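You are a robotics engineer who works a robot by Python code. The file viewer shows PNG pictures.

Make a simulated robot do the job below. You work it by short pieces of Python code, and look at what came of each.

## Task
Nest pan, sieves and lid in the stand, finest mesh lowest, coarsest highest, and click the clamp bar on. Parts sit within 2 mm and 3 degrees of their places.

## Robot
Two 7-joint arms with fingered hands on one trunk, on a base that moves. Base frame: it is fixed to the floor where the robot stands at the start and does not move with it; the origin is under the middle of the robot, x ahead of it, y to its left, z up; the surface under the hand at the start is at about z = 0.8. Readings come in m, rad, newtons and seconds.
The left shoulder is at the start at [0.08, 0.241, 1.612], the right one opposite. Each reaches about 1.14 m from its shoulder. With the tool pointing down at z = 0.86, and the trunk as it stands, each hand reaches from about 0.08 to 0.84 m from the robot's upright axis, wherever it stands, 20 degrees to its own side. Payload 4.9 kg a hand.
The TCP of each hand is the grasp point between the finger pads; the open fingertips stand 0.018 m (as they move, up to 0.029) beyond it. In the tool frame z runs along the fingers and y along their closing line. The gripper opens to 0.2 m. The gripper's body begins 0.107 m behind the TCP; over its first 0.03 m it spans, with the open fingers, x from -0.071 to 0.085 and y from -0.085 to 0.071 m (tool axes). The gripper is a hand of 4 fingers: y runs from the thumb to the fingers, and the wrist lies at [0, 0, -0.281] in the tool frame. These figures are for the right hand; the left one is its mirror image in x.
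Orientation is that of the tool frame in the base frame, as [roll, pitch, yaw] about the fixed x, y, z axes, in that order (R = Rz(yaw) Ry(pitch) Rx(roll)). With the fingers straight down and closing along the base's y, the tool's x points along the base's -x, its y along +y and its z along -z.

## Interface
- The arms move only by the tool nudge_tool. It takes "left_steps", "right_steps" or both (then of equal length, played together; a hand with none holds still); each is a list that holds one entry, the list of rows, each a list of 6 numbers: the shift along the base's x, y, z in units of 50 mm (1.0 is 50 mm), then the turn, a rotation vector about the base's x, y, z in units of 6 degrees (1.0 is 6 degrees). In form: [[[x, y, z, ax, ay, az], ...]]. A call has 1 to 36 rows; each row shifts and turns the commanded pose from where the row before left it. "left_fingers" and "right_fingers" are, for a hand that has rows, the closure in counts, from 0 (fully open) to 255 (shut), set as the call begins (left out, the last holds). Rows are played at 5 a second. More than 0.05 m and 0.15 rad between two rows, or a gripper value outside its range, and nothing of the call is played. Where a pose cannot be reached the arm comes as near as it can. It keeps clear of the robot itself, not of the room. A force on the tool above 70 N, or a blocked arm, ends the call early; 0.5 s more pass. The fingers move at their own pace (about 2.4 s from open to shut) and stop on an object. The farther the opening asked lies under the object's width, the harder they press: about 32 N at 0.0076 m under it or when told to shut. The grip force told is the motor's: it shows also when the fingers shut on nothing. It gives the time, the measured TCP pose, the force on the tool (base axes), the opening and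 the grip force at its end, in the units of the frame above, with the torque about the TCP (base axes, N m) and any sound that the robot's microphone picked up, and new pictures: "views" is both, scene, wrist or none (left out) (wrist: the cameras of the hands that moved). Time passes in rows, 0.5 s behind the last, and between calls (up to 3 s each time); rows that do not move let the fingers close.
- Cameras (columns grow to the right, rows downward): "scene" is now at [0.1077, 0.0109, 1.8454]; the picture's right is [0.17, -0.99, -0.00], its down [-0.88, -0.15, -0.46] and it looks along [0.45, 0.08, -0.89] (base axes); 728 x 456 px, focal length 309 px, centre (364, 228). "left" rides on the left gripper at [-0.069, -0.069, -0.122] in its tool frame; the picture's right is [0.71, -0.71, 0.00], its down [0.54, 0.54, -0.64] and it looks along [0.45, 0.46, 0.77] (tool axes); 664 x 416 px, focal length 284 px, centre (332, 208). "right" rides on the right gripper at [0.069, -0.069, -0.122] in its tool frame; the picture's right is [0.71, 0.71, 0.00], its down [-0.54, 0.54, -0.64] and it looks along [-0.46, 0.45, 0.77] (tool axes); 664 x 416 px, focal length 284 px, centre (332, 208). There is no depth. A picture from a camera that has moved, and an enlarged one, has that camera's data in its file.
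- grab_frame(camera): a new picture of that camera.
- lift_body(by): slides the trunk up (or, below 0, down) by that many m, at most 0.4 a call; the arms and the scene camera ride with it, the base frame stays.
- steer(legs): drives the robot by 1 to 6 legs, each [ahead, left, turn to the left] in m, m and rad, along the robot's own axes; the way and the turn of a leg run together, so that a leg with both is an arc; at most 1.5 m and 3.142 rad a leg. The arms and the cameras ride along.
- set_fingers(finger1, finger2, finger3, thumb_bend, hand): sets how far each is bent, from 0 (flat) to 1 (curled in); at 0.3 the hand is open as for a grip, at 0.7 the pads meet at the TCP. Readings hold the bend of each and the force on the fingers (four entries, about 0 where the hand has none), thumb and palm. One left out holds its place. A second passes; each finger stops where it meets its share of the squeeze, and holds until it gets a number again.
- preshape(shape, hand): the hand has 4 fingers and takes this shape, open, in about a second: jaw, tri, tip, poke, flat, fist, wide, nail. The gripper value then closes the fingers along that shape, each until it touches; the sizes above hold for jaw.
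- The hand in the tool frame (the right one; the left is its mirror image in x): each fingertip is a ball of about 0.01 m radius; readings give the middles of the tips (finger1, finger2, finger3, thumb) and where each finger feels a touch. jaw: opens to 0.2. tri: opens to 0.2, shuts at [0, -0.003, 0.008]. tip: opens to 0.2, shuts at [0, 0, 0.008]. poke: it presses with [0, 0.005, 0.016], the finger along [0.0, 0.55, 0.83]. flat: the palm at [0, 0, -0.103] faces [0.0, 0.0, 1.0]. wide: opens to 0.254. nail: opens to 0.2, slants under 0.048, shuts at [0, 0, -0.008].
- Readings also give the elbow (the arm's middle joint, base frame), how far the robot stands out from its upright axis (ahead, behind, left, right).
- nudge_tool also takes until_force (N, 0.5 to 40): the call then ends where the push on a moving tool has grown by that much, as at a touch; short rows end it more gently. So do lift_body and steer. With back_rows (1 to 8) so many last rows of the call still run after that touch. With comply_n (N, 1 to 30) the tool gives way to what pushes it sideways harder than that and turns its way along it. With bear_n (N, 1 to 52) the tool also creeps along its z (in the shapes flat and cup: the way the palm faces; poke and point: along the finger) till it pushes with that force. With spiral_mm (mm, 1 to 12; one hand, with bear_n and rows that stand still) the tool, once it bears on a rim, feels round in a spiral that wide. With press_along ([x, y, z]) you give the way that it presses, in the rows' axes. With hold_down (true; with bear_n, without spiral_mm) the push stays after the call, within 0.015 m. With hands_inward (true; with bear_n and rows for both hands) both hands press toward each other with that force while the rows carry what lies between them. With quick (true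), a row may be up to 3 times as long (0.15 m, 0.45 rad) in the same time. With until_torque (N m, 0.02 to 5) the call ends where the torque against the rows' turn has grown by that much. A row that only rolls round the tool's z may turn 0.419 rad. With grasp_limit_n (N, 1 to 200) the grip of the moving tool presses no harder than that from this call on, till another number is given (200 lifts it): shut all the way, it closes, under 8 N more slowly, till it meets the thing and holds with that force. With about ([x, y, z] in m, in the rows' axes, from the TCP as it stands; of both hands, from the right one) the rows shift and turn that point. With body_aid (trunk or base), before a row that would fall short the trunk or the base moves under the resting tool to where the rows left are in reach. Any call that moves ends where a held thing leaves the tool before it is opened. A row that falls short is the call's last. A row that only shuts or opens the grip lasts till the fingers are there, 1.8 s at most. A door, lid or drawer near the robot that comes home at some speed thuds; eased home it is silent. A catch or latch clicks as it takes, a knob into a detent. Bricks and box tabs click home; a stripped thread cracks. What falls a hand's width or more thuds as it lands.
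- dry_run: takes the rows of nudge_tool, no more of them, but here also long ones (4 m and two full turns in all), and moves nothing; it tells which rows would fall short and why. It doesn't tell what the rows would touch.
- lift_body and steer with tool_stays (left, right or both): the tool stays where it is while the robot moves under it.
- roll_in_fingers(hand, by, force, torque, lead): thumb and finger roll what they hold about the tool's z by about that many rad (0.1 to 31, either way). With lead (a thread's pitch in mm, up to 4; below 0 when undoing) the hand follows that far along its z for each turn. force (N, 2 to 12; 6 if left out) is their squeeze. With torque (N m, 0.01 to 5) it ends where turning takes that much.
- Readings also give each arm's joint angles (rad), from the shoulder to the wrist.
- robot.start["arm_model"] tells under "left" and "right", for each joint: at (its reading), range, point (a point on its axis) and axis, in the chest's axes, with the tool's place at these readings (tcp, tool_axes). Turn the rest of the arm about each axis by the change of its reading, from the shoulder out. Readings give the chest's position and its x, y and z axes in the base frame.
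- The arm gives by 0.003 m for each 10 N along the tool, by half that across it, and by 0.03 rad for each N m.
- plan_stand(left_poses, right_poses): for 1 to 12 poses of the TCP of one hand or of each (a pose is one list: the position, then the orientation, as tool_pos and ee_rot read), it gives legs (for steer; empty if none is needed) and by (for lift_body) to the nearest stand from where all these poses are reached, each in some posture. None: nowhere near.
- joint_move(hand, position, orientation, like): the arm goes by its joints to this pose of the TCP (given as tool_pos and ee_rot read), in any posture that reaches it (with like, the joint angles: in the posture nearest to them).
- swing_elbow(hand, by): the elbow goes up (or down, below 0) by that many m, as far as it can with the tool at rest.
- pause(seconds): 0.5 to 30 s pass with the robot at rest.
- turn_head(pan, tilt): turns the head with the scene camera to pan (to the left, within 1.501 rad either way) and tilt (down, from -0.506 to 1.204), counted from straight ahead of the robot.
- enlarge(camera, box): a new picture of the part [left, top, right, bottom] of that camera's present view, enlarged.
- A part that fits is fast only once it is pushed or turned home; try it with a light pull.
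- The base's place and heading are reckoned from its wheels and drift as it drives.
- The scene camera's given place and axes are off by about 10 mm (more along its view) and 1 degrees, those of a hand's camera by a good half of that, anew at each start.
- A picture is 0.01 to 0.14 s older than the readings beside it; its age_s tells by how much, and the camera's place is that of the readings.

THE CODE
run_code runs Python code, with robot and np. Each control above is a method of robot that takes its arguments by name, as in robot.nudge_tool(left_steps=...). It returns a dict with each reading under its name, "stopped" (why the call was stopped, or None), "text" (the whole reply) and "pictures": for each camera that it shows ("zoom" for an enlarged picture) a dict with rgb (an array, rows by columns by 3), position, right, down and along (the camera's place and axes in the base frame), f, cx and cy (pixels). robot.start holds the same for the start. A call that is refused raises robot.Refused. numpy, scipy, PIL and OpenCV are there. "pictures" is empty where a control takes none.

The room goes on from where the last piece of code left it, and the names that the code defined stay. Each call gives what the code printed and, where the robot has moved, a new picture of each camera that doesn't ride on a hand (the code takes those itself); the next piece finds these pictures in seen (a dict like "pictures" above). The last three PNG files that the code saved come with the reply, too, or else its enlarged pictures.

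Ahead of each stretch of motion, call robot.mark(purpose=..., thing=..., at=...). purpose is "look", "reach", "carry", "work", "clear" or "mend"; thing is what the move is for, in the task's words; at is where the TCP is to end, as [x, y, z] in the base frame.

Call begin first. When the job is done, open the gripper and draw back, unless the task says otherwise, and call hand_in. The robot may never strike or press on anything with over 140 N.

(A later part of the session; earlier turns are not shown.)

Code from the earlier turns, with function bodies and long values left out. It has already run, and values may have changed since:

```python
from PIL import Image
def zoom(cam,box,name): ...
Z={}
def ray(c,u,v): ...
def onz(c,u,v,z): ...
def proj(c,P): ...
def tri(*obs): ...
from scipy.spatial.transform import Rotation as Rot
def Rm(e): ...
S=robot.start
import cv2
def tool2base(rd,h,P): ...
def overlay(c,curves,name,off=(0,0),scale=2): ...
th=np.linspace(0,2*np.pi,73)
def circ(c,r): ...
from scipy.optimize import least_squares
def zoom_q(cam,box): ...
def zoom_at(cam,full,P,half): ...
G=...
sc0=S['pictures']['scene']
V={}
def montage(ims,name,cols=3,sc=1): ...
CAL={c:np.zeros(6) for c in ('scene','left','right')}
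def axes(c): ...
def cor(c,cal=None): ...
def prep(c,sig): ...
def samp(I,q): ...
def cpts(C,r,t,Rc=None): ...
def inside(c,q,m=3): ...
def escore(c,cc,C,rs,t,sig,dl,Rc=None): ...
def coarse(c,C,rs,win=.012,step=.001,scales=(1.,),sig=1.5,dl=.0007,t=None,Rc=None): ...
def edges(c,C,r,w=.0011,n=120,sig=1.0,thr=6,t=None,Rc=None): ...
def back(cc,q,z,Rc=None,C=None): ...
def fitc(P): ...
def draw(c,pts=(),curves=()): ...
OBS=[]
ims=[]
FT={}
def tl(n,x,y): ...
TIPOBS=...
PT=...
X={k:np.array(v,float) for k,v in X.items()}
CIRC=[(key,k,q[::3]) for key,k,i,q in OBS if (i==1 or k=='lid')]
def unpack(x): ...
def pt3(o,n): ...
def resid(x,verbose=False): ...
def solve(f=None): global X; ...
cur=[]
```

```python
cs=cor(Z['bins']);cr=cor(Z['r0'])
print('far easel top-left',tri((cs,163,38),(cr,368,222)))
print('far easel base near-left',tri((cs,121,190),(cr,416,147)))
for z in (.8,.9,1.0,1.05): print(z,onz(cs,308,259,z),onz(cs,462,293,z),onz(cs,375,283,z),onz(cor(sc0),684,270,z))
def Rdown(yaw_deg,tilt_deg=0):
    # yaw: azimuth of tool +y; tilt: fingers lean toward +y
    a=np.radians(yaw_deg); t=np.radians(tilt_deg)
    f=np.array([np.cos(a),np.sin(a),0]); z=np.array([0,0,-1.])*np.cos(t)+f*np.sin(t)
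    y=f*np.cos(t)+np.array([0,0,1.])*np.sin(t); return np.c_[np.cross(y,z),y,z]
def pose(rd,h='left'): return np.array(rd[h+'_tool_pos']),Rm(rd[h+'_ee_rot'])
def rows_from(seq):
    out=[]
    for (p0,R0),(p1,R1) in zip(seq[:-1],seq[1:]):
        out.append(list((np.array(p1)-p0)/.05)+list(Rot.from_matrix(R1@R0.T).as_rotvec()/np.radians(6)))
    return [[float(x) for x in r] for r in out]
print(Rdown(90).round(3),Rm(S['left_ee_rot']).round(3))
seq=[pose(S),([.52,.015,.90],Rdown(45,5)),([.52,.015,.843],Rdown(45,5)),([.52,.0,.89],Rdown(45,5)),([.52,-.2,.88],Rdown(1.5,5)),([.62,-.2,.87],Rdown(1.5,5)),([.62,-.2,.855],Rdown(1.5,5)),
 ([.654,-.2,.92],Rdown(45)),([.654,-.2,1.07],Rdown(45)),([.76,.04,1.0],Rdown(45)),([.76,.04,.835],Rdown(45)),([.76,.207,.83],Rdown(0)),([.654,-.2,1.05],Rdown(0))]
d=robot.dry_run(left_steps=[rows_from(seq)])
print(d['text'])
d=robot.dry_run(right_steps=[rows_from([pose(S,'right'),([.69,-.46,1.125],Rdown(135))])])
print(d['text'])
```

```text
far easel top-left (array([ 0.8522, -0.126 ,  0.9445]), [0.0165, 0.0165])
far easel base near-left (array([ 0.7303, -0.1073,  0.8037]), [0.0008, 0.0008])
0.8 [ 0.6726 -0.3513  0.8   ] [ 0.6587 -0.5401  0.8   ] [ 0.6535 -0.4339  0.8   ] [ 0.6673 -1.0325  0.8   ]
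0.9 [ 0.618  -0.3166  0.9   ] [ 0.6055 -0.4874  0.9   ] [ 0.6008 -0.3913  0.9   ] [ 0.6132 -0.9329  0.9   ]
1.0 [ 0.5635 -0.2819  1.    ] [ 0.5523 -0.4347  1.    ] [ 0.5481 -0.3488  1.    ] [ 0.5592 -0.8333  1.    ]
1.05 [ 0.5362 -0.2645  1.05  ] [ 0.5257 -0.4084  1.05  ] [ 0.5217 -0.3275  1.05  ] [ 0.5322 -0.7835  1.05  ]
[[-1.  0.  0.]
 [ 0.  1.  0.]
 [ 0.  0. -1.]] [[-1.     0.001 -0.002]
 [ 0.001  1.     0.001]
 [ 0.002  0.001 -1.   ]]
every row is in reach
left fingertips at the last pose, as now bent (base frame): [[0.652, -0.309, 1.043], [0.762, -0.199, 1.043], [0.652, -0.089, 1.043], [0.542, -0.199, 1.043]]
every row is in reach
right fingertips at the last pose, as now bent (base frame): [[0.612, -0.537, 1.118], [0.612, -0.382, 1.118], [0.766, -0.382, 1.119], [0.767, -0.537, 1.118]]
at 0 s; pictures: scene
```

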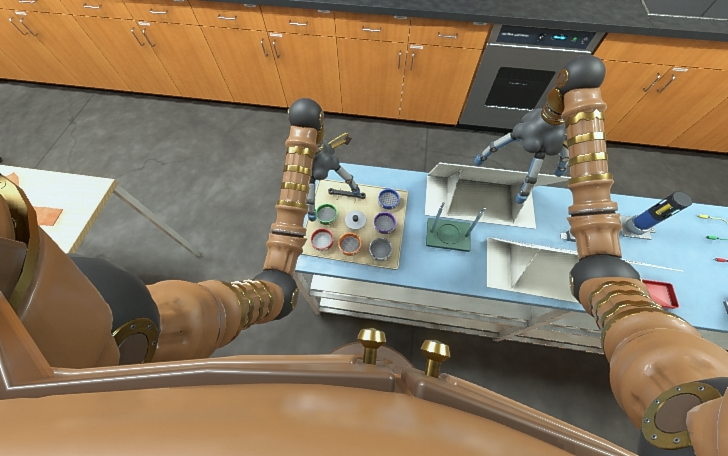

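```python
from scipy.spatial.transform import Slerp
def rounded(W,rad):
    W=[np.array(w,float) for w in W]; pts=[W[0]]; idx=[0]
    rad=[rad]*(len(W)-2) if np.isscalar(rad) else rad
    for i in range(1,len(W)-1):
        a,b,c=W[i-1],W[i],W[i+1]; la,lc=np.linalg.norm(b-a),np.linalg.norm(c-b)
        ra=min(rad[i-1],la*(.5 if i>1 else .95)); rc=min(rad[i-1],lc*(.5 if i<len(W)-2 else .95))
        p,q=b+(a-b)/la*ra,b+(c-b)/lc*rc
        for j,s in enumerate(np.linspace(0,1,21)):
            pts.append((1-s)**2*p+2*s*(1-s)*b+s*s*q)
            if j==10: idx.append(len(pts)-1)
    pts.append(W[-1]); idx.append(len(pts)-1)
    pts=np.array(pts); s=np.r_[0,np.cumsum(np.linalg.norm(np.diff(pts,axis=0),axis=1)+1e-9)]
    return pts,s,s[idx]
def path(W,Rs,rad=.04,vmax=.04,acc=.012,dec=None,n=None,wmax=.13):
    # W waypoints, Rs orientation per waypoint (None = interpolate)
    dec=dec or acc
    pts,s,sw=rounded(W,rad); L=s[-1]
    ks=[i for i,r in enumerate(Rs) if r is not None]
    sl=Slerp(sw[ks],Rot.from_matrix(np.array([Rs[i] for i in ks])))
    u=np.linspace(0,L,600); u[-1]=sw[-1]
    Ru=sl(np.clip(u,0,sw[-1])); w=np.r_[0,(Ru[1:]*Ru[:-1].inv()).magnitude()]/(L/599)
    v=np.minimum(vmax,wmax/np.maximum(w,1e-6)); du=L/599
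    v[0]=v[-1]=0
    for i in range(1,600): v[i]=min(v[i],np.sqrt(v[i-1]**2+2*acc*du))
    for i in range(598,-1,-1): v[i]=min(v[i],np.sqrt(v[i+1]**2+2*dec*du))
    T=np.r_[0,np.cumsum(2*du/(v[1:]+v[:-1]))]
    n=n or int(np.ceil(T[-1])); ss=np.clip(np.interp(np.linspace(0,T[-1],n+1),T,u),0,sw[-1])
    P=np.c_[[np.interp(ss,s,pts[:,i]) for i in range(3)]].T
    return list(zip(P,sl(ss).as_matrix()))
LOG=[]
def show(rd,h='left',fingers=True):
    global RD
    RD=rd; LOG.append({k:v for k,v in rd.items() if k!='pictures'})
    p,R=pose(rd,h)
    print('t',rd['time_s'],'stopped',rd['stopped'],'pos',p,'yaw',round(np.degrees(np.arctan2(R[1,1],R[0,1])),2),'z axis',R[:,2],'F',rd[h+'_ft_force'],'T',rd[h+'_ft_torque'])
    if fingers: print('  open',rd[h+'_opening'],'grip',rd[h+'_grip_force'],'bend',rd[h+'_bend'],'ff',rd[h+'_finger forces'],'tips',rd[h+'_fingertips'])
    for l_ in rd['text'].split('\n'):
        if any(w in l_.lower() for w in ('sound','click','thud','touch','short','mean','heard','left the','slip')): print('  >',l_)
    return rd
def off_grasp(C,yaw,tilt=4,d=.043,hp=.1055):
    R=Rdown(yaw,tilt); f=np.array([np.cos(np.radians(yaw)),np.sin(np.radians(yaw)),0])
    return np.array(C)-d*f+[0,0,hp]+.103*R[:,2],R
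Cp=np.r_[X['pan'],X['zs']]
pg,Rg=off_grasp(Cp,45)
hov=pg+[0,0,.05]
p0,R0=pose(S); sl_=path([p0,hov+[0.01,.03,.05],hov],[R0,None,Rg],rad=.06)
pr,Rr=pose(S,'right'); sr_=path([pr,[.69,-.46,1.13]],[Rr,Rdown(135)],n=len(sl_)-1)
print(len(sl_),pg)
robot.mark(purpose='reach',thing='pan',at=[float(x) for x in pg])
rd=show(robot.nudge_tool(left_steps=[rows_from(sl_)],right_steps=[rows_from(sr_)],left_fingers=155,views='wrist'))
show(rd,'right',False)
print(rd['text'])
montage([rd['pictures'][h]['rgb'] for h in('left','right')],'m.png',cols=2)
```

```text
13 [0.5182 0.0133 0.841 ]
t 3.6 stopped None pos [0.5156 0.0132 0.892 ] yaw 45.11 z axis [ 0.0477  0.0464 -0.9978] F [0.7, 0.0, 0.2] T [0.02, -0.02, -0.03]
  open 0.0779 grip 0.2 bend [0.54, 0.54, 0.55, 0.54] ff [0.0, 0.1, 0.1, 0.0, 0.0, 0.0] tips [[-0.0494, -0.0006, 0.0083], [0.0005, 0.0491, 0.0082], [0.048, -0.0002, 0.0082], [-0.0001, -0.049, 0.0076]]
t 3.6 stopped None pos [ 0.6877 -0.4591  1.1323] yaw 135.13 z axis [ 0.0003  0.0025 -1.    ] F [-0.9, 0.9, 0.8] T [-0.02, 0.03, 0.03]
time_s: 3.6
left_tool_pos: [0.5156, 0.0132, 0.892]
left_ee_rot: [3.075, 0.001, 2.358]
left_ft_force: [0.7, 0.0, 0.2]
left_ft_torque: [0.02, -0.02, -0.03]
left_opening: 0.0779
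left_grip_force: 0.2
left_shape: jaw
left_bend: [0.54, 0.54, 0.55, 0.54]
left_finger forces: [0.0, 0.1, 0.1, 0.0, 0.0, 0.0]
left_fingertips: [[-0.0494, -0.0006, 0.0083], [0.0005, 0.0491, 0.0082], [0.048, -0.0002, 0.0082], [-0.0001, -0.049, 0.0076]]
left_joint angles: [-0.274, 0.056, -0.257, 1.634, -0.049, -1.667, 1.312]
left_elbow: [0.1407, 0.2131, 1.1675]
right_tool_pos: [0.6877, -0.4591, 1.1323]
right_ee_rot: [3.14, 0.002, -2.354]
right_ft_force: [-0.9, 0.9, 0.8]
right_ft_torque: [-0.02, 0.03, 0.03]
right_opening: 0.1998
right_grip_force: 0.1
right_shape: jaw
right_bend: [0.3, 0.3, 0.3, 0.3]
right_finger forces: [0.1, 0.0, 0.1, 0.1, 0.1, 0.0]
right_fingertips: [[0.1092, 0.0, 0.0084], [0.0007, 0.1093, 0.0087], [-0.1096, -0.0001, 0.0082], [0.0, -0.1095, 0.0076]]
right_joint angles: [0.953, 0.721, -0.942, 1.559, 0.614, -1.955, -2.246]
right_elbow: [0.2899, -0.4781, 1.2924]
left joints allow a turn about the tool's z of: [4.363, -1.571]
right joints allow a turn about the tool's z of: [5.236, -1.047]
trunk travel left (down, up): [-0.629, 0.211]
robot x, y, heading: [0.0002, 0.0014, 0.002]
stands out: [0.782, 0.3, 0.335, 0.588]
chest position: [0.0061, -0.0028, 1.6102]
chest axes: [[1.0, 0.0, -0.0035], [0.0, 1.0, 0.0017], [0.0035, -0.0017, 1.0]]
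head pan, tilt: [0.171, 1.093]
at 4 s; pictures: scene, m.png
```

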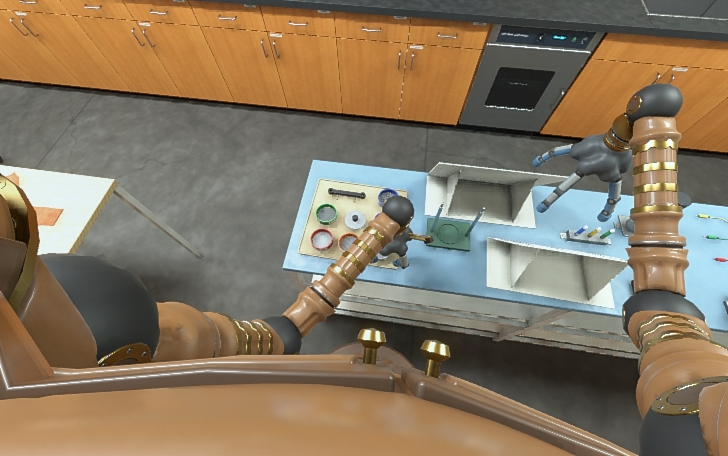

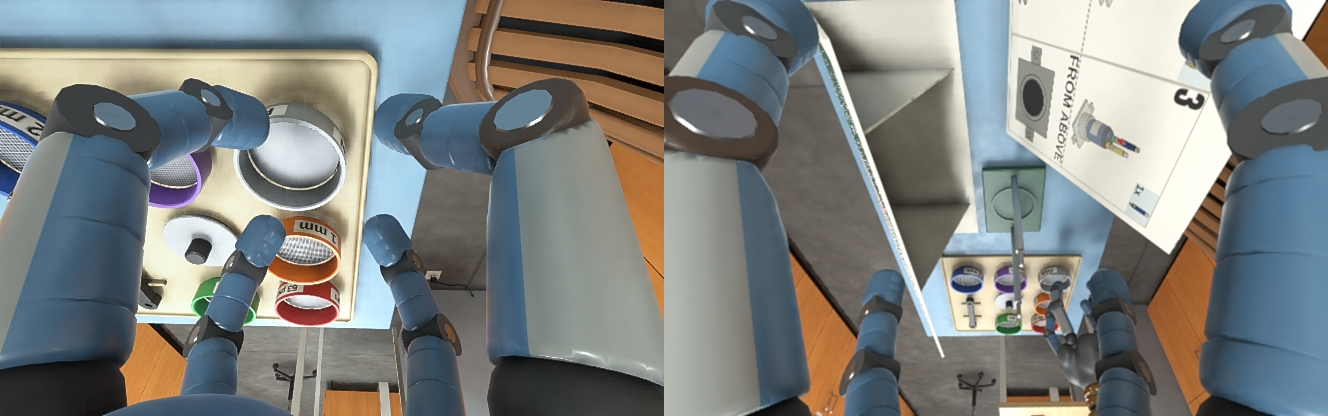

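```python
def cen(k):
    z={'ring':X['zr'],'lid':X['zl']}.get(k,X['zs']); return np.r_[X[k],z]
def rad(k): return {'ring':X['Rr'],'lid':X['Rl']}.get(k,X['Rs'])[0]
def zoom_c(cam,full,P,half):
    full['cam']=cam; cc=cor(full)
    q=proj(cc,np.array(P))[0]; dep=(np.array(P)-cc['position'])@cc['along']
    s=half*cc['f']/dep; H,W=full['rgb'].shape[:2]
    c=zoom_q(cam,[round(x) for x in [max(0,q[0]-s),max(0,q[1]-s),min(W,q[0]+s),min(H,q[1]+s)]]); c['cam']=cam
    return c
def rimfit(c,C,R,Rin=None,win=.005,Rc=None,fix=False):
    rs=(R,) if Rin is None else (Rin,R)
    C2,s=coarse(c,C,rs,win=win,step=.001,scales=(.98,1,1.02),sig=1.5,Rc=Rc)
    q=edges(c,C2,R*s,sig=1.2,w=.001,Rc=Rc)
    P=back(cor(c),q,C2[2],Rc,C2); f,e=fitc(P)
    good=np.abs(np.hypot(P[:,0]-f[0],P[:,1]-f[1])-f[2])<.00025
    return q[good],f,e
def addviews(tag,cam,full,names,half=.06,win=.005):
    ims=[]
    for k in names:
        c=V[tag+'_'+k]=zoom_c(cam,full,cen(k),half)
        q,f,e=rimfit(c,cen(k),rad(k),None if k=='lid' else .0374,win)
        print(tag,k,len(q),'d',((f-np.r_[X[k],rad(k)])*1e3).round(2),round(e*1e3,3))
        CIRC.append((tag+'_'+k,k,q[::3] if len(q)>70 else q[::2])); ims.append(draw(c,[q]))
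    return ims
ims=addviews('l1','left',rd['pictures']['left'],['pan','orange','red','lid','purple'])
ims+=addviews('r1','right',rd['pictures']['right'],['ring','blue','purple','pan'])
montage(ims,'m.png',cols=3,sc=.8)
solve()
```

```text
l1 pan 103 d [ 0.22 -5.02 -0.3 ] 0.036
l1 orange 86 d [ 0.26 -5.74 -0.27] 0.058
l1 red 100 d [ 0.23 -6.54 -0.27] 0.056
l1 lid 84 d [-0.05 -5.52 -0.7 ] 0.045
l1 purple 47 d [-1.01 -4.63 -0.74] 0.076
r1 ring 87 d [-0.77  0.44  0.14] 0.06
r1 blue 115 d [-0.47  1.84  0.27] 0.064
r1 purple 94 d [-0.89  1.61  0.25] 0.075
r1 pan 95 d [-1.37  1.24  0.25] 0.056
s0_pan 0.08; s0_red 0.05; s0_orange 0.06; s0_green 0.05; s0_purple 0.1; s0_blue 0.09; s0_lid 0.26; s0_ring 0.03; l0_red 0.07; l0_orange 0.04; l0_green 0.07; r0_blue 0.08; r0_purple 0.05; r0_lid 0.17; r0_ring 0.05; r0_green 0.21; l1_pan 0.07; l1_orange 0.05; l1_red 0.07; l1_lid 0.21; l1_purple 0.07; r1_ring 0.05; r1_blue 0.04; r1_purple 0.05; r1_pan 0.09; s pLt [ 0.2 -0.1]; r1 pLt [-0.  -0.3]; s pRt [ 0.  -0.3]; r3 pRt [ 0.2 -0.6]; s pLs [-0.4 -0.1]; r1 pLs [-0.  0.]; s pRs [-0.3 -0.5]; r3 pRs [-0.  -0.2]; c hR [0.2 0.1]; r2 hR [0.1 0.3]; c hL [-0.1  0.7]; r2 hL [-0.3  0.3]; c knob [-0.3  0.2]; r2 knob [0.  0.1]; left 1 left [-4.9 -2.2]; left 2 left [-4.3 -1.3]; right 1 right [0.6 1. ]; right 2 right [0.2 1.1]; left 2 scene [ 0.3 -3.2]; left 3 scene [ 0.4 -2.3]; right 0 scene [-1.8  0.1]; right 1 scene [-2.4 -1.1]; right 3 scene [-1.   0.8]; 
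zs [0.8363] [0.0028]
Rs [0.041] [0.]
zr [0.824] [0.0028]
Rr [0.044] [0.0001]
zl [0.8164] [0.0028]
Rl [0.0403] [0.0001]
tip [ 0.0034 -0.0014] [0.0007 0.0028]
pL [ 0.6508 -0.1378] [0.0004 0.0005]
pR [ 0.655  -0.2658] [0.0005 0.0004]
zt [1.0168] [0.0029]
zsh [0.9927] [0.0029]
hR [0.7572 0.143 ] [0.0006 0.0007]
hL [0.7554 0.2716] [0.0007 0.0007]
zb [0.8256] [0.0029]
zk [0.8348] [0.0029]
pan [0.5402 0.0369] [0.0003 0.0002]
red [0.5397 0.2534] [0.0003 0.0002]
orange [0.5405 0.1495] [0.0003 0.0002]
green [0.6472 0.2627] [0.0003 0.0003]
purple [0.6499 0.0388] [0.0003 0.0002]
blue [0.7579 0.0399] [0.0003 0.0002]
lid [0.6482 0.1507] [0.0003 0.0003]
ring [ 0.6524 -0.2023] [0.0002 0.0002]
cal_scene [ 0.0007 -0.0094 -0.0116 -0.0008  0.0073 -0.0102] [0.0014 0.0014 0.0005 0.0016 0.002  0.0028]
cal_left [-0.0091  0.0064  0.0007  0.0068  0.0022  0.0052] [0.0008 0.0013 0.0006 0.0004 0.002  0.0021]
cal_right [-0.0049  0.0042 -0.0015 -0.001  -0.0063  0.0054] [0.0008 0.0006 0.0004 0.0004 0.0019 0.0022]
at 4 s; pictures: m.png
```

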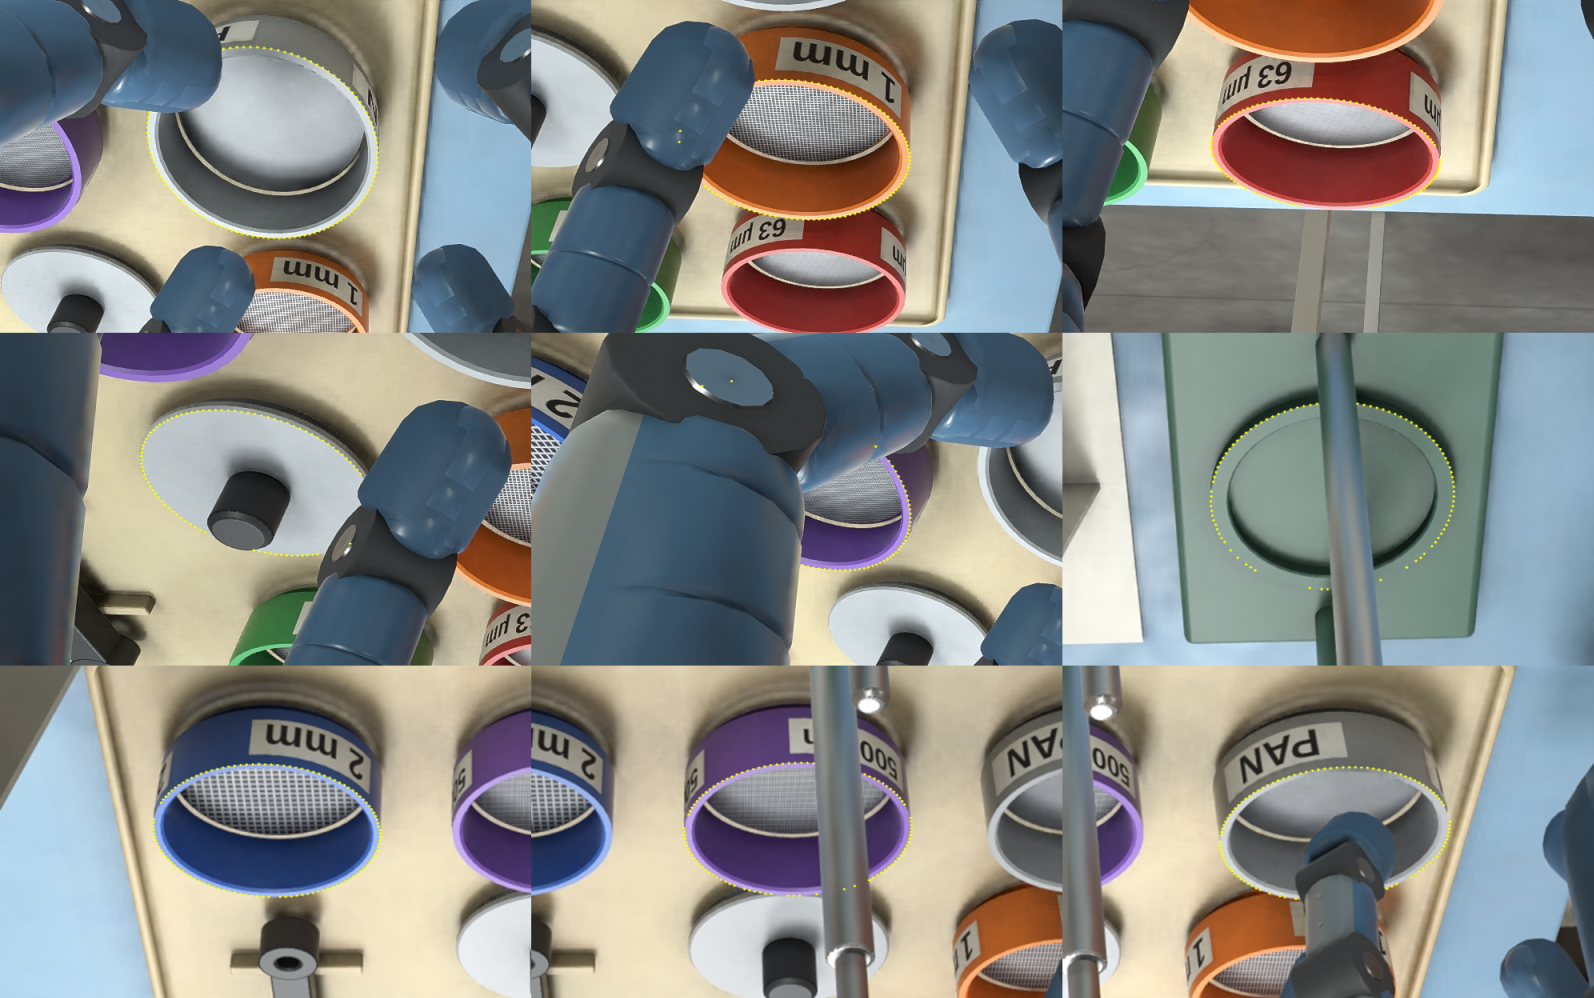

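```python
L1=rd['pictures']['left'];L1['cam']='left';RD1=rd
boxes=[[80,70,250,176],[390,70,590,195],[180,220,300,370],[370,220,490,370]]
D1=[zoom_q('left',b) for b in boxes]
for d_ in D1: d_['cam']='left'; print(d_['f'],d_['cx'],d_['cy'])
montage([d_['rgb'] for d_ in D1],'m.png',cols=2)
Image.fromarray(cv2.resize(Z['l0']['rgb'],None,fx=2,fy=2,interpolation=cv2.INTER_CUBIC)).save('l0.png')
```

```text
1111.1 984.3 540.0
944.4 -192.6 458.7
788.9 587.1 -33.3
788.9 60.2 -33.3
at 4 s; pictures: m.png, l0.png
```

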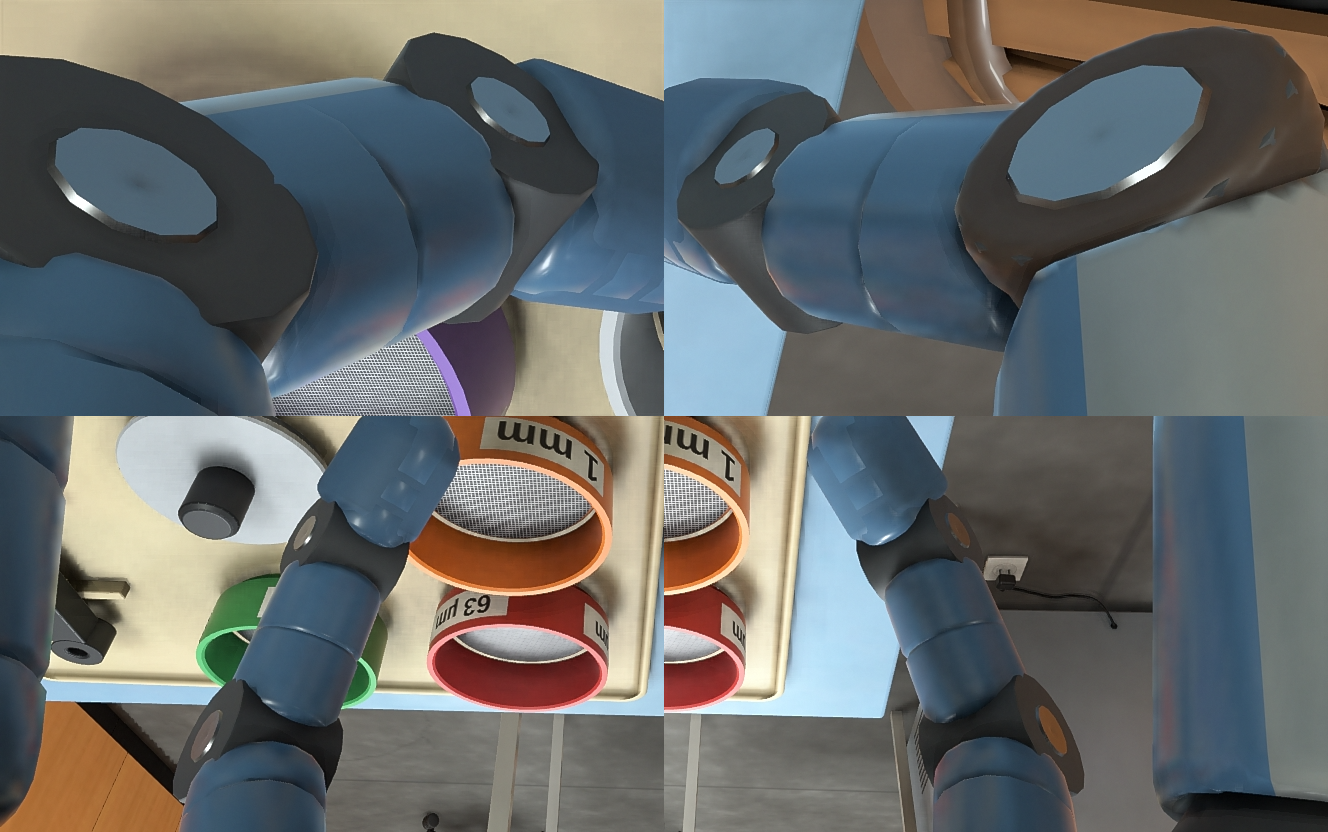

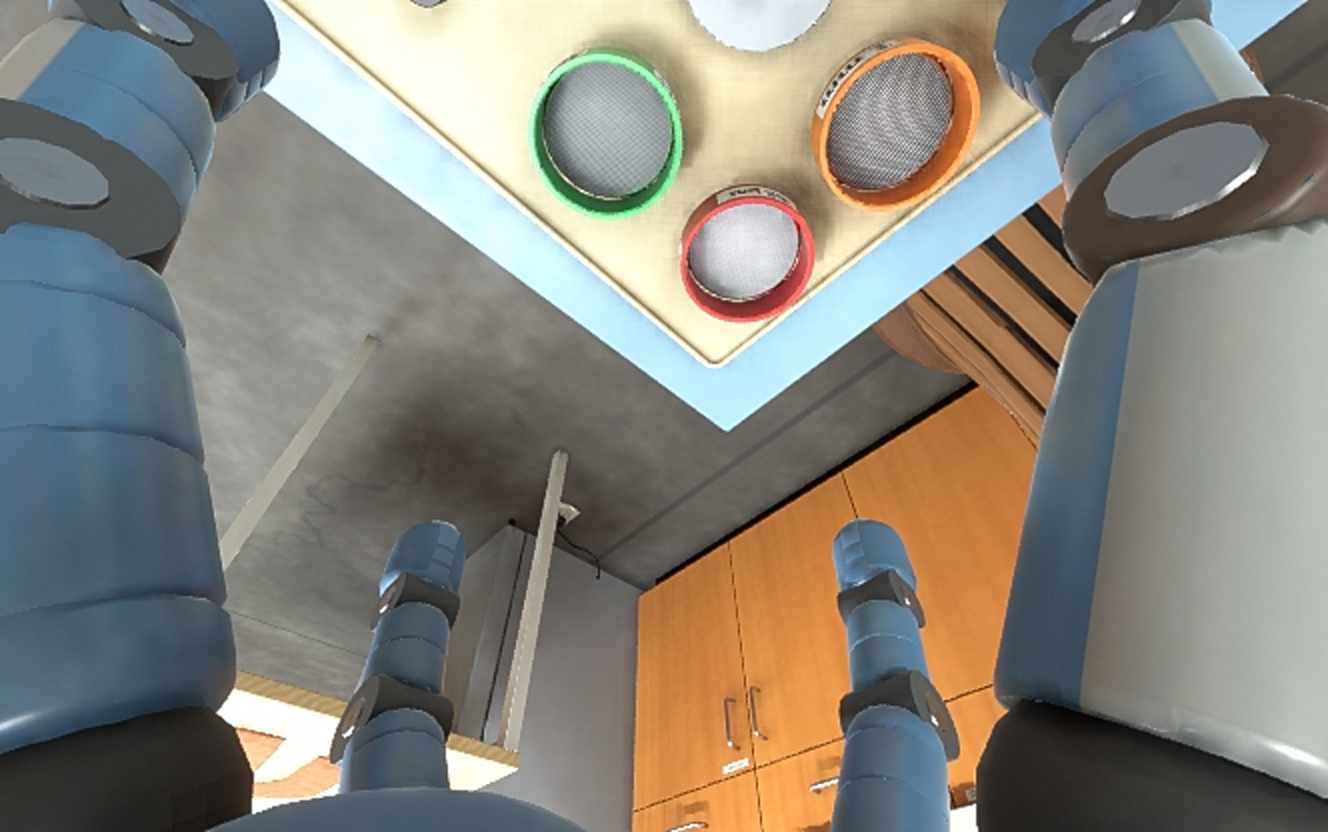

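```python
DISC=[(D1[0],RD1,'a',0,'P',136,182),(D1[0],RD1,'a',0,'D',511,110),(D1[1],RD1,'a',3,'P',440,133),(D1[1],RD1,'a',3,'D',81,157),
(D1[2],RD1,'a',1,'D',304,116),(D1[2],RD1,'a',1,'P',205,319),(D1[3],RD1,'a',2,'D',295,112),(D1[3],RD1,'a',2,'P',388,315),
(Z['l0'],S,'b',0,'P',26,85.5),(Z['l0'],S,'b',0,'D',78,10),(Z['l0'],S,'b',3,'P',591.5,85.5),(Z['l0'],S,'b',3,'D',552,8.5),
(Z['l0'],S,'b',1,'D',192.5,302.5),(Z['l0'],S,'b',1,'P',176,359),(Z['l0'],S,'b',2,'D',455.5,301.5),(Z['l0'],S,'b',2,'P',467,357)]
DIRS={0:([-1,0],[0,-1]),1:([0,1],[-1,0]),2:([1,0],[0,-1]),3:([0,-1],[-1,0])}
X.update({k:np.array(v,float) for k,v in dict(aP=[.08,-.04],aD=[.06,-.01],bP=[.09,-.045],bD=[.105,-.015],wd=[.013,.012,0.]).items()})
def discres(o,cal,verbose):
    r=[]
    for c,rd_,tag,i,j,u,v in DISC:
        a,b=DIRS[i]; w=o['wd'][0 if j=='P' else 1]+(o['wd'][2] if i==3 else 0)
        P=tool2base(rd_,'left',np.r_[np.array(a)*o[tag+j][0]+np.array(b)*w,o[tag+j][1]])[0]
        cc=cor(c,cal); e=(proj(cc,P)[0]-[u,v])/cc['f']*((P-cc['position'])@cc['along'])
        r.append(e/.0003)
        if verbose: print(tag,i,j,(e*1e3).round(2),end='; ')
    r.append([(np.linalg.norm(o['aP']-o['aD'])-np.linalg.norm(o['bP']-o['bD']))/.0003,
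      (np.linalg.norm(o['aD']-[.049,.008])-np.linalg.norm(o['bD']-[.1098,.008]))/.0005,o['wd'][2]/.001])
    return r
VP={}  # view tag -> pivot
def vtag(key):
    t=key.split('_')[0]
    return {'s':'s0','c':'s0','r2':'r0','r3':'r0'}.get(t,t) if '_' in key or t!='r1' else 'r0'
def corv(key,o,cal):
    cc=cor(V[key],cal); t='v_'+vtag(key)
    if t in o:
        Q=Rot.from_rotvec(o[t][:3]).as_matrix(); cc=dict(cc)
        cc['position']=cc['position']+o[t][3:]
        for a in('right','down','along'): cc[a]=Q@cc[a]
    return cc
for t in('l0','l1','r0','r1'): X['v_'+t]=np.zeros(6)
SIGV=np.array([.0015]*3+[.0007]*3)
def resid(x,verbose=False):
    o=unpack(x); cal={c:o['cal_'+c] for c in CAL}; r=[]
    for key,k,q in CIRC:
        z,R={'ring':(o['zr'],o['Rr']),'lid':(o['zl'],o['Rl'])}.get(k,(o['zs'],o['Rs']))
        P=back(corv(key,o,cal),q,z[0]); e=np.hypot(*(P[:,:2]-o[k]).T)-R[0]
        r.append(e/(.001 if k=='lid' else .0005))
        if verbose: print(key,(np.median(np.abs(e))*1e3).round(2),end='; ')
    for key,n,u,v in PT:
        cc=corv(key,o,cal);P=pt3(o,n); e=(proj(cc,P)[0]-[u,v])/cc['f']*((P-cc['position'])@cc['along'])
        r.append(e/.0006)
        if verbose: print(key,n,(e*1e3).round(1),end='; ')
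    for (h,i,cam),uv in TIPOBS:
        t=np.array(S[h+'_fingertips'][i]); t[:2]=np.round(t[:2]/.11)*(.1098+o['tip'][0]); t[2]=.008+o['tip'][1]
        P=tool2base(S,h,t)[0]; cc=cor(FT[(h,i,cam)],cal); e=(proj(cc,P)[0]-uv)/cc['f']*((P-cc['position'])@cc['along'])
        r.append(e/(.0015 if cam=='scene' else .001))
        if verbose: print(h,i,cam,(e*1e3).round(1),end='; ')
    r+=discres(o,cal,verbose)
    r.append(o['tip']/.003)
    for k in o:
        if k.startswith('v_'): r.append(o[k]/SIGV)
    r.append(cal['scene']/np.array([.012,.012,.012,.007,.007,.012]))
    for c in('left','right'): r.append(cal[c]/np.array([.007,.007,.007,.004,.004,.006]))
    return np.concatenate(r)
solve()
```

```text
s0_pan 0.05; s0_red 0.05; s0_orange 0.04; s0_green 0.05; s0_purple 0.05; s0_blue 0.06; s0_lid 0.28; s0_ring 0.03; l0_red 0.07; l0_orange 0.03; l0_green 0.05; r0_blue 0.04; r0_purple 0.05; r0_lid 0.18; r0_ring 0.04; r0_green 0.18; l1_pan 0.03; l1_orange 0.05; l1_red 0.03; l1_lid 0.23; l1_purple 0.05; r1_ring 0.04; r1_blue 0.04; r1_purple 0.05; r1_pan 0.05; s pLt [0.3 0.1]; r1 pLt [-0.1 -0.1]; s pRt [ 0.1 -0.1]; r3 pRt [ 0.2 -0.4]; s pLs [-0.3  0.1]; r1 pLs [-0.   0.2]; s pRs [-0.2 -0.3]; r3 pRs [-0. -0.]; c hR [0.2 0.1]; r2 hR [0.1 0.3]; c hL [-0.1  0.6]; r2 hL [-0.3  0.2]; c knob [-0.3  0.2]; r2 knob [-0.   0.2]; left 1 left [ 0.  -0.3]; left 2 left [-0.4  0.2]; right 1 right [1.2 0.4]; right 2 right [0.5 0.6]; left 2 scene [ 0.1 -0.9]; left 3 scene [-1.   0.3]; right 0 scene [0.  0.4]; right 1 scene [-0.2  0.3]; right 3 scene [-0.1  1.3]; a 0 P [-0.27 -1.01]; a 0 D [0.81 0.59]; a 3 P [-1.17  0.31]; a 3 D [ 5.48 -7.08]; a 1 D [1.4  0.42]; a 1 P [ 1.09 -0.02]; a 2 D [0.28 0.72]; a 2 P [ 0.69 -0.21]; b 0 P [-0.52  0.36]; b 0 D [-0.89 -0.31]; b 3 P [-0.3   0.13]; b 3 D [-0.13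  0.04]; b 1 D [-0.43 -0.74]; b 1 P [-0.01 -0.07]; b 2 D [-0.4  -0.84]; b 2 P [0.15 0.13]; 
zs [0.8312] [0.0027]
Rs [0.0409] [0.0001]
zr [0.8189] [0.0028]
Rr [0.0439] [0.0001]
zl [0.8112] [0.0028]
Rl [0.0402] [0.0001]
tip [0.0022 0.0031] [0.0007 0.0025]
pL [ 0.6533 -0.1369] [0.0007 0.0007]
pR [ 0.657  -0.2646] [0.0008 0.0007]
zt [1.0115] [0.0027]
zsh [0.9875] [0.0027]
hR [0.7609 0.1435] [0.0008 0.001 ]
hL [0.7596 0.272 ] [0.001  0.0012]
zb [0.8208] [0.0028]
zk [0.8297] [0.0028]
pan [0.5439 0.0381] [0.0006 0.0006]
red [0.5441 0.2544] [0.0008 0.0009]
orange [0.5446 0.1507] [0.0007 0.0007]
green [0.6516 0.2634] [0.0007 0.0009]
purple [0.6535 0.0397] [0.0006 0.0006]
blue [0.7614 0.0407] [0.0006 0.0007]
lid [0.6522 0.1516] [0.0007 0.0008]
ring [ 0.6551 -0.201 ] [0.0007 0.0006]
cal_scene [ 0.0015 -0.0096 -0.0085 -0.0009  0.0071 -0.0023] [0.0015 0.002  0.0014 0.0022 0.0021 0.0026]
cal_left [-0.0051  0.0057  0.0034  0.0027 -0.0019  0.0088] [0.0025 0.0018 0.0014 0.0004 0.0015 0.0024]
cal_right [-0.007   0.0007  0.0002 -0.0004 -0.009   0.0112] [0.0017 0.0016 0.0017 0.0008 0.0018 0.0022]
aP [ 0.0835 -0.043 ] [0.0008 0.0024]
aD [ 0.069  -0.0034] [0.001  0.0023]
bP [ 0.0926 -0.0537] [0.0009 0.0024]
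bD [ 0.1066 -0.0153] [0.001 0.002]
wd [0.0107 0.0102 0.0003] [0.0003 0.0004 0.0004]
v_l0 [-0.0001  0.0006 -0.0003 -0.     -0.0003 -0.    ] [0.0014 0.0015 0.0012 0.0006 0.0007 0.0006]
v_l1 [ 0.0031  0.0002 -0.0004 -0.0007  0.0021  0.0005] [0.0025 0.0013 0.0012 0.0007 0.0011 0.0007]
v_r0 [ 0.0005 -0.0007  0.0001 -0.0002 -0.0003 -0.0002] [0.0013 0.0014 0.0011 0.0006 0.0006 0.0006]
v_r1 [-0.0013 -0.0002 -0.0007  0.0008  0.0001 -0.0004] [0.0015 0.0012 0.0012 0.0009 0.0006 0.0007]
at 4 s; pictures: none, as the robot has not moved
```

```python
DISC=[d_ for d_ in DISC if not(d_[2]=='a' and d_[3]==3)]
solve()
```

```text
s0_pan 0.05; s0_red 0.05; s0_orange 0.04; s0_green 0.05; s0_purple 0.05; s0_blue 0.06; s0_lid 0.28; s0_ring 0.03; l0_red 0.07; l0_orange 0.03; l0_green 0.05; r0_blue 0.04; r0_purple 0.05; r0_lid 0.18; r0_ring 0.04; r0_green 0.19; l1_pan 0.04; l1_orange 0.05; l1_red 0.03; l1_lid 0.24; l1_purple 0.05; r1_ring 0.04; r1_blue 0.04; r1_purple 0.05; r1_pan 0.05; s pLt [0.3 0.1]; r1 pLt [-0.1 -0.1]; s pRt [ 0.1 -0.1]; r3 pRt [ 0.2 -0.4]; s pLs [-0.3  0.1]; r1 pLs [-0.   0.2]; s pRs [-0.2 -0.3]; r3 pRs [-0. -0.]; c hR [0.2 0.1]; r2 hR [0.1 0.3]; c hL [-0.1  0.6]; r2 hL [-0.3  0.2]; c knob [-0.3  0.2]; r2 knob [-0.   0.2]; left 1 left [ 0.1 -0.2]; left 2 left [-0.5  0.2]; right 1 right [1.1 0.3]; right 2 right [0.4 0.6]; left 2 scene [ 0.  -0.6]; left 3 scene [-1.   0.4]; right 0 scene [-0.   0.3]; right 1 scene [-0.3  0.2]; right 3 scene [-0.3  1.1]; a 0 P [ 0.18 -0.25]; a 0 D [ 0.05 -0.04]; a 1 D [1.26 0.33]; a 1 P [1.33 0.05]; a 2 D [0.35 0.59]; a 2 P [ 0.32 -0.14]; b 0 P [-0.77  0.41]; b 0 D [-1.24 -0.2 ]; b 3 P [-0.36  0.11]; b 3 D [-0.08  0.04]; b 1 D [-0.31 -0.71]; b 1 P [-0.05 -0.07]; b 2 D [-0.55 -0.84]; b 2 P [0.1  0.13]; 
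zs [0.8327] [0.0023]
Rs [0.0409] [0.0001]
zr [0.8203] [0.0023]
Rr [0.0439] [0.0001]
zl [0.8127] [0.0024]
Rl [0.0402] [0.0001]
tip [0.0023 0.0018] [0.0007 0.0021]
pL [ 0.6532 -0.137 ] [0.0007 0.0007]
pR [ 0.6568 -0.2646] [0.0007 0.0007]
zt [1.013] [0.0023]
zsh [0.989] [0.0023]
hR [0.761  0.1433] [0.0008 0.001 ]
hL [0.7597 0.2718] [0.001  0.0012]
zb [0.8223] [0.0024]
zk [0.8312] [0.0024]
pan [0.5439 0.0381] [0.0006 0.0006]
red [0.5443 0.2544] [0.0007 0.0009]
orange [0.5447 0.1507] [0.0006 0.0007]
green [0.6517 0.2633] [0.0007 0.0009]
purple [0.6535 0.0397] [0.0006 0.0006]
blue [0.7613 0.0405] [0.0006 0.0007]
lid [0.6523 0.1515] [0.0006 0.0008]
ring [ 0.655  -0.2011] [0.0006 0.0006]
cal_scene [ 0.0016 -0.0091 -0.0079 -0.0014  0.0065 -0.0034] [0.0015 0.0019 0.0014 0.0022 0.0019 0.0023]
cal_left [-0.0057  0.0048  0.0039  0.003  -0.0013  0.0075] [0.0023 0.0018 0.0013 0.0004 0.0011 0.0021]
cal_right [-0.007   0.0004  0.0006 -0.0003 -0.0081  0.01  ] [0.0017 0.0016 0.0017 0.0008 0.0015 0.0019]
aP [ 0.083  -0.0446] [0.0008 0.0019]
aD [ 0.07   -0.0038] [0.0006 0.0018]
bP [ 0.093 -0.055] [0.0009 0.0019]
bD [ 0.1071 -0.0163] [0.0009 0.0015]
wd [0.0107 0.0101 0.0002] [0.0003 0.0003 0.0005]
v_l0 [-0.0001  0.0005 -0.0002 -0.0001 -0.0002 -0.0001] [0.0013 0.0014 0.0012 0.0006 0.0007 0.0006]
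v_l1 [ 0.0025  0.0004 -0.0002 -0.0005  0.0025  0.0005] [0.0023 0.0013 0.0012 0.0007 0.001  0.0007]
v_r0 [ 0.0004 -0.0007  0.0001 -0.0002 -0.0003 -0.0002] [0.0012 0.0014 0.0011 0.0006 0.0006 0.0006]
v_r1 [-0.0012 -0.0001 -0.0006  0.0007  0.0001 -0.0004] [0.0015 0.0012 0.0012 0.0008 0.0006 0.0007]
at 4 s; pictures: none, as the robot has not moved
```

```python
def bend(r): return float(.3+(.11-r)/.25)
def off_grasp(C,yaw,tilt=4,d=.043,hp=.0985):
    R=Rdown(yaw,tilt); f=np.array([np.cos(np.radians(yaw)),np.sin(np.radians(yaw)),0])
    return np.array(C)-d*f+[0,0,hp]+.103*R[:,2],R
def go(W,Rs,h='left',rad=.04,vmax=.04,acc=.012,dec=None,n=None,start=None,extra=(),fing=True,**kw):
    p0,R0=start if start is not None else pose(RD,h)
    seq=path([p0]+list(W),[R0]+list(Rs),rad=rad,vmax=vmax,acc=acc,dec=dec,n=n)
    rows=rows_from(seq)+[list(map(float,e)) for e in extra]
    rd=robot.nudge_tool(**{h+'_steps':[rows]},**kw)
    show(rd,h,fing); print('  rows',len(rows),'err mm',((pose(rd,h)[0]-W[-1])*1e3).round(1))
    return rd
OPEN_OFF=dict(finger1=bend(.048),finger2=bend(.0945),finger3=bend(.048),thumb_bend=bend(.024))
rd=show(robot.set_fingers(hand='left',**OPEN_OFF))
Cp=np.array([.5443,.0365,.8335])
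pg,Rg=off_grasp(Cp,45)
print(pg)
pic=robot.grab_frame(camera='left')['pictures']['left']
Image.fromarray(pic['rgb']).save('l.png')
```

```text
t 4.7 stopped None pos [0.5152 0.0151 0.8921] yaw 45.11 z axis [ 0.0477  0.0464 -0.9978] F [0.5, -0.7, -0.1] T [-0.01, 0.02, 0.01]
  open 0.0403 grip 0.0 bend [0.54, 0.37, 0.54, 0.64] ff [0.0, 0.0, 0.1, 0.0, 0.0, 0.1] tips [[-0.0494, -0.0006, 0.0083], [-0.0001, 0.0927, 0.0098], [0.0489, 0.0003, 0.008], [0.0002, -0.025, 0.0075]]
  > left_mean force: [0.02, 0.43, 0.11]
  > right_mean force: [0.08, 0.02, -0.07]
[0.519  0.0112 0.8293]
at 5 s; pictures: scene, l.png
```

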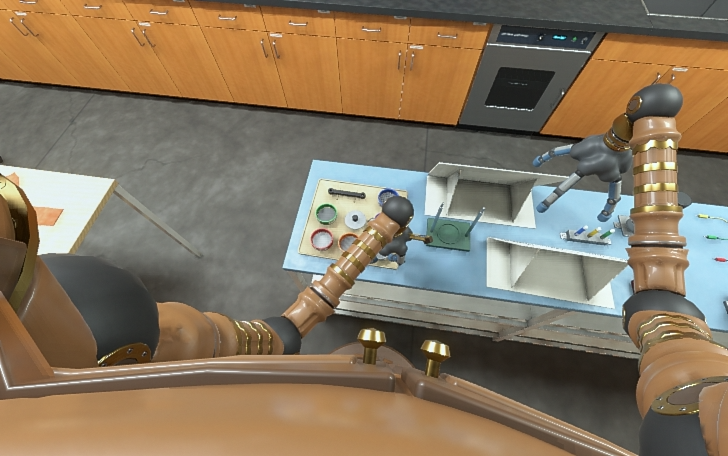

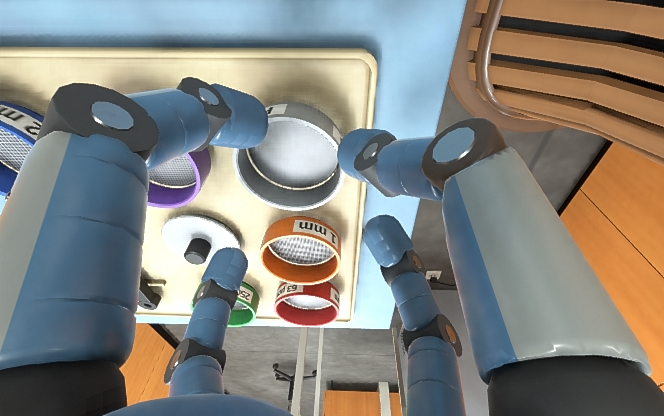

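```python
Cp=np.array([.5439,.038,.8335])
pg,Rg=off_grasp(Cp,45)
p0,R0=pose(RD)
rd=go([pg+[0,0,.025],pg],[R0,R0],rad=.02,vmax=.02,acc=.008,until_force=6,grasp_limit_n=16,views='wrist')
L2=rd['pictures']['left'];RD2=rd
Image.fromarray(cv2.resize(L2['rgb'],None,fx=2,fy=2,interpolation=cv2.INTER_CUBIC)).save('l.png')
R2=robot.grab_frame(camera='right')['pictures']['right']
c=zoom_c('right',R2,Cp,.08);Image.fromarray(c['rgb']).save('r.png')
```

```text
t 7.8 stopped None pos [0.5179 0.0128 0.8293] yaw 45.03 z axis [ 0.0449  0.0506 -0.9977] F [0.3, 0.8, 3.8] T [0.13, 0.17, -0.03]
  open 0.0403 grip 2.3 bend [0.54, 0.36, 0.54, 0.64] ff [0.0, 0.0, 4.5, 0.0, 0.0, 0.1] tips [[-0.0494, -0.0006, 0.0083], [-0.0004, 0.0948, 0.0085], [0.0501, 0.0007, 0.0075], [0.0002, -0.025, 0.0075]]
  > left_touch: [-, -, [0.0477, -0.0035, 0.0185], -]
  rows 6 err mm [-0.7  0.1  0. ]
at 8 s; pictures: scene, l.png, r.png
```

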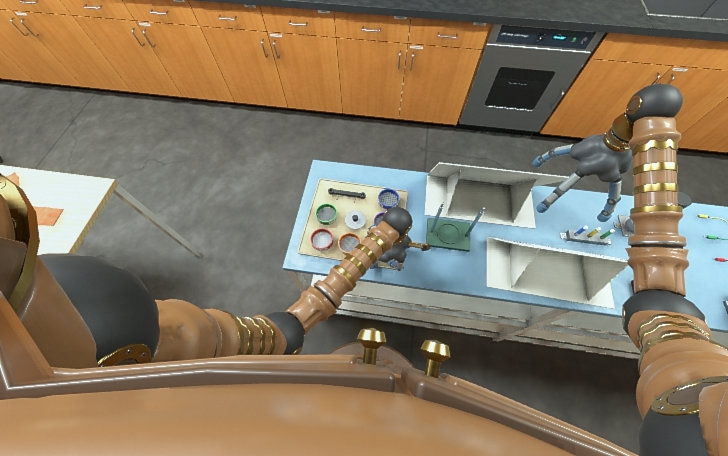

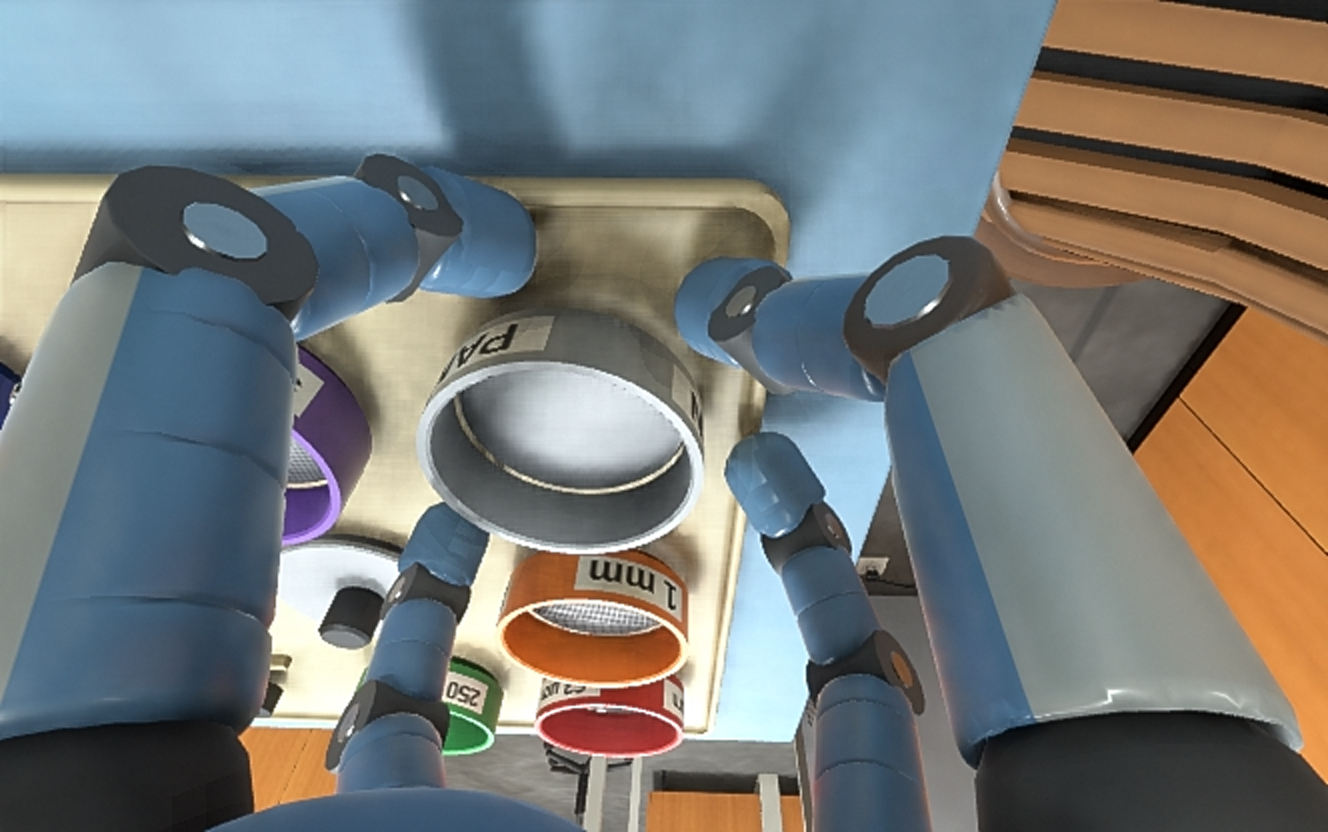

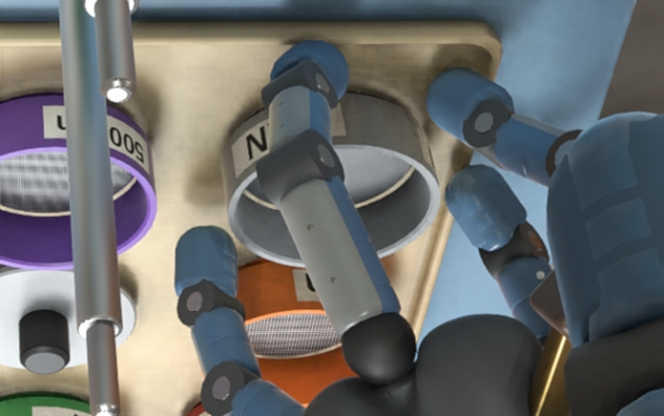

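```python
def fit3(c,q,C,R,tilt=False,Rc0=None):
    cc=cor(c)
    def f(p):
        Rc=Rot.from_rotvec([p[3],p[4],0]).as_matrix() if tilt else np.eye(3)
        if Rc0 is not None: Rc=Rc@Rc0
        P=back(cc,q,0,Rc,p[:3]); return np.linalg.norm(P-p[:3],axis=1)-R
    s=least_squares(f,np.r_[C,[0,0]] if tilt else C,loss='cauchy',f_scale=.0002,x_scale=.001)
    return s.x,np.median(np.abs(s.fun))
def intool(rd,P,h='left'):
    p,R=pose(rd,h); return (np.array(P)-p)@R
X['v_l2']=np.zeros(6)
ims=addviews('l2','left',L2,['pan','orange','red'])
q=CIRC[-3][2]
C,e=fit3(V['l2_pan'],q,cen('pan'),rad('pan')); print(C,e,intool(RD2,C))
print(fit3(V['l2_pan'],q,cen('pan'),rad('pan'),True))
# lip height: triangulate lip centre line near the corner from l1 and l2
cur=[]
for z,col in((X['zs'][0]-.027,(255,0,0)),):
    pass
a=zoom_q('left',[330,70,430,135]);a['cam']='left'
ims.append(a['rgb']);V['l2_corner']=a
b=zoom_q('left',[340,195,440,275]);b['cam']='left';ims.append(b['rgb'])
montage(ims,'m.png',cols=3,sc=.9)
```

```text
l2 pan 116 d [ 0.36 -1.81  0.06] 0.04
l2 orange 112 d [ 0.39 -1.91  0.01] 0.058
l2 red 108 d [ 0.33 -2.38 -0.05] 0.059
[0.5442 0.036  0.8329] 2.8657651925223515e-05 [-0.0022  0.0352 -0.0012]
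(array([0.5442, 0.0361, 0.8328, 0.0008, 0.0001]), np.float64(3.4993814645820076e-05))
at 8 s; pictures: m.png
```

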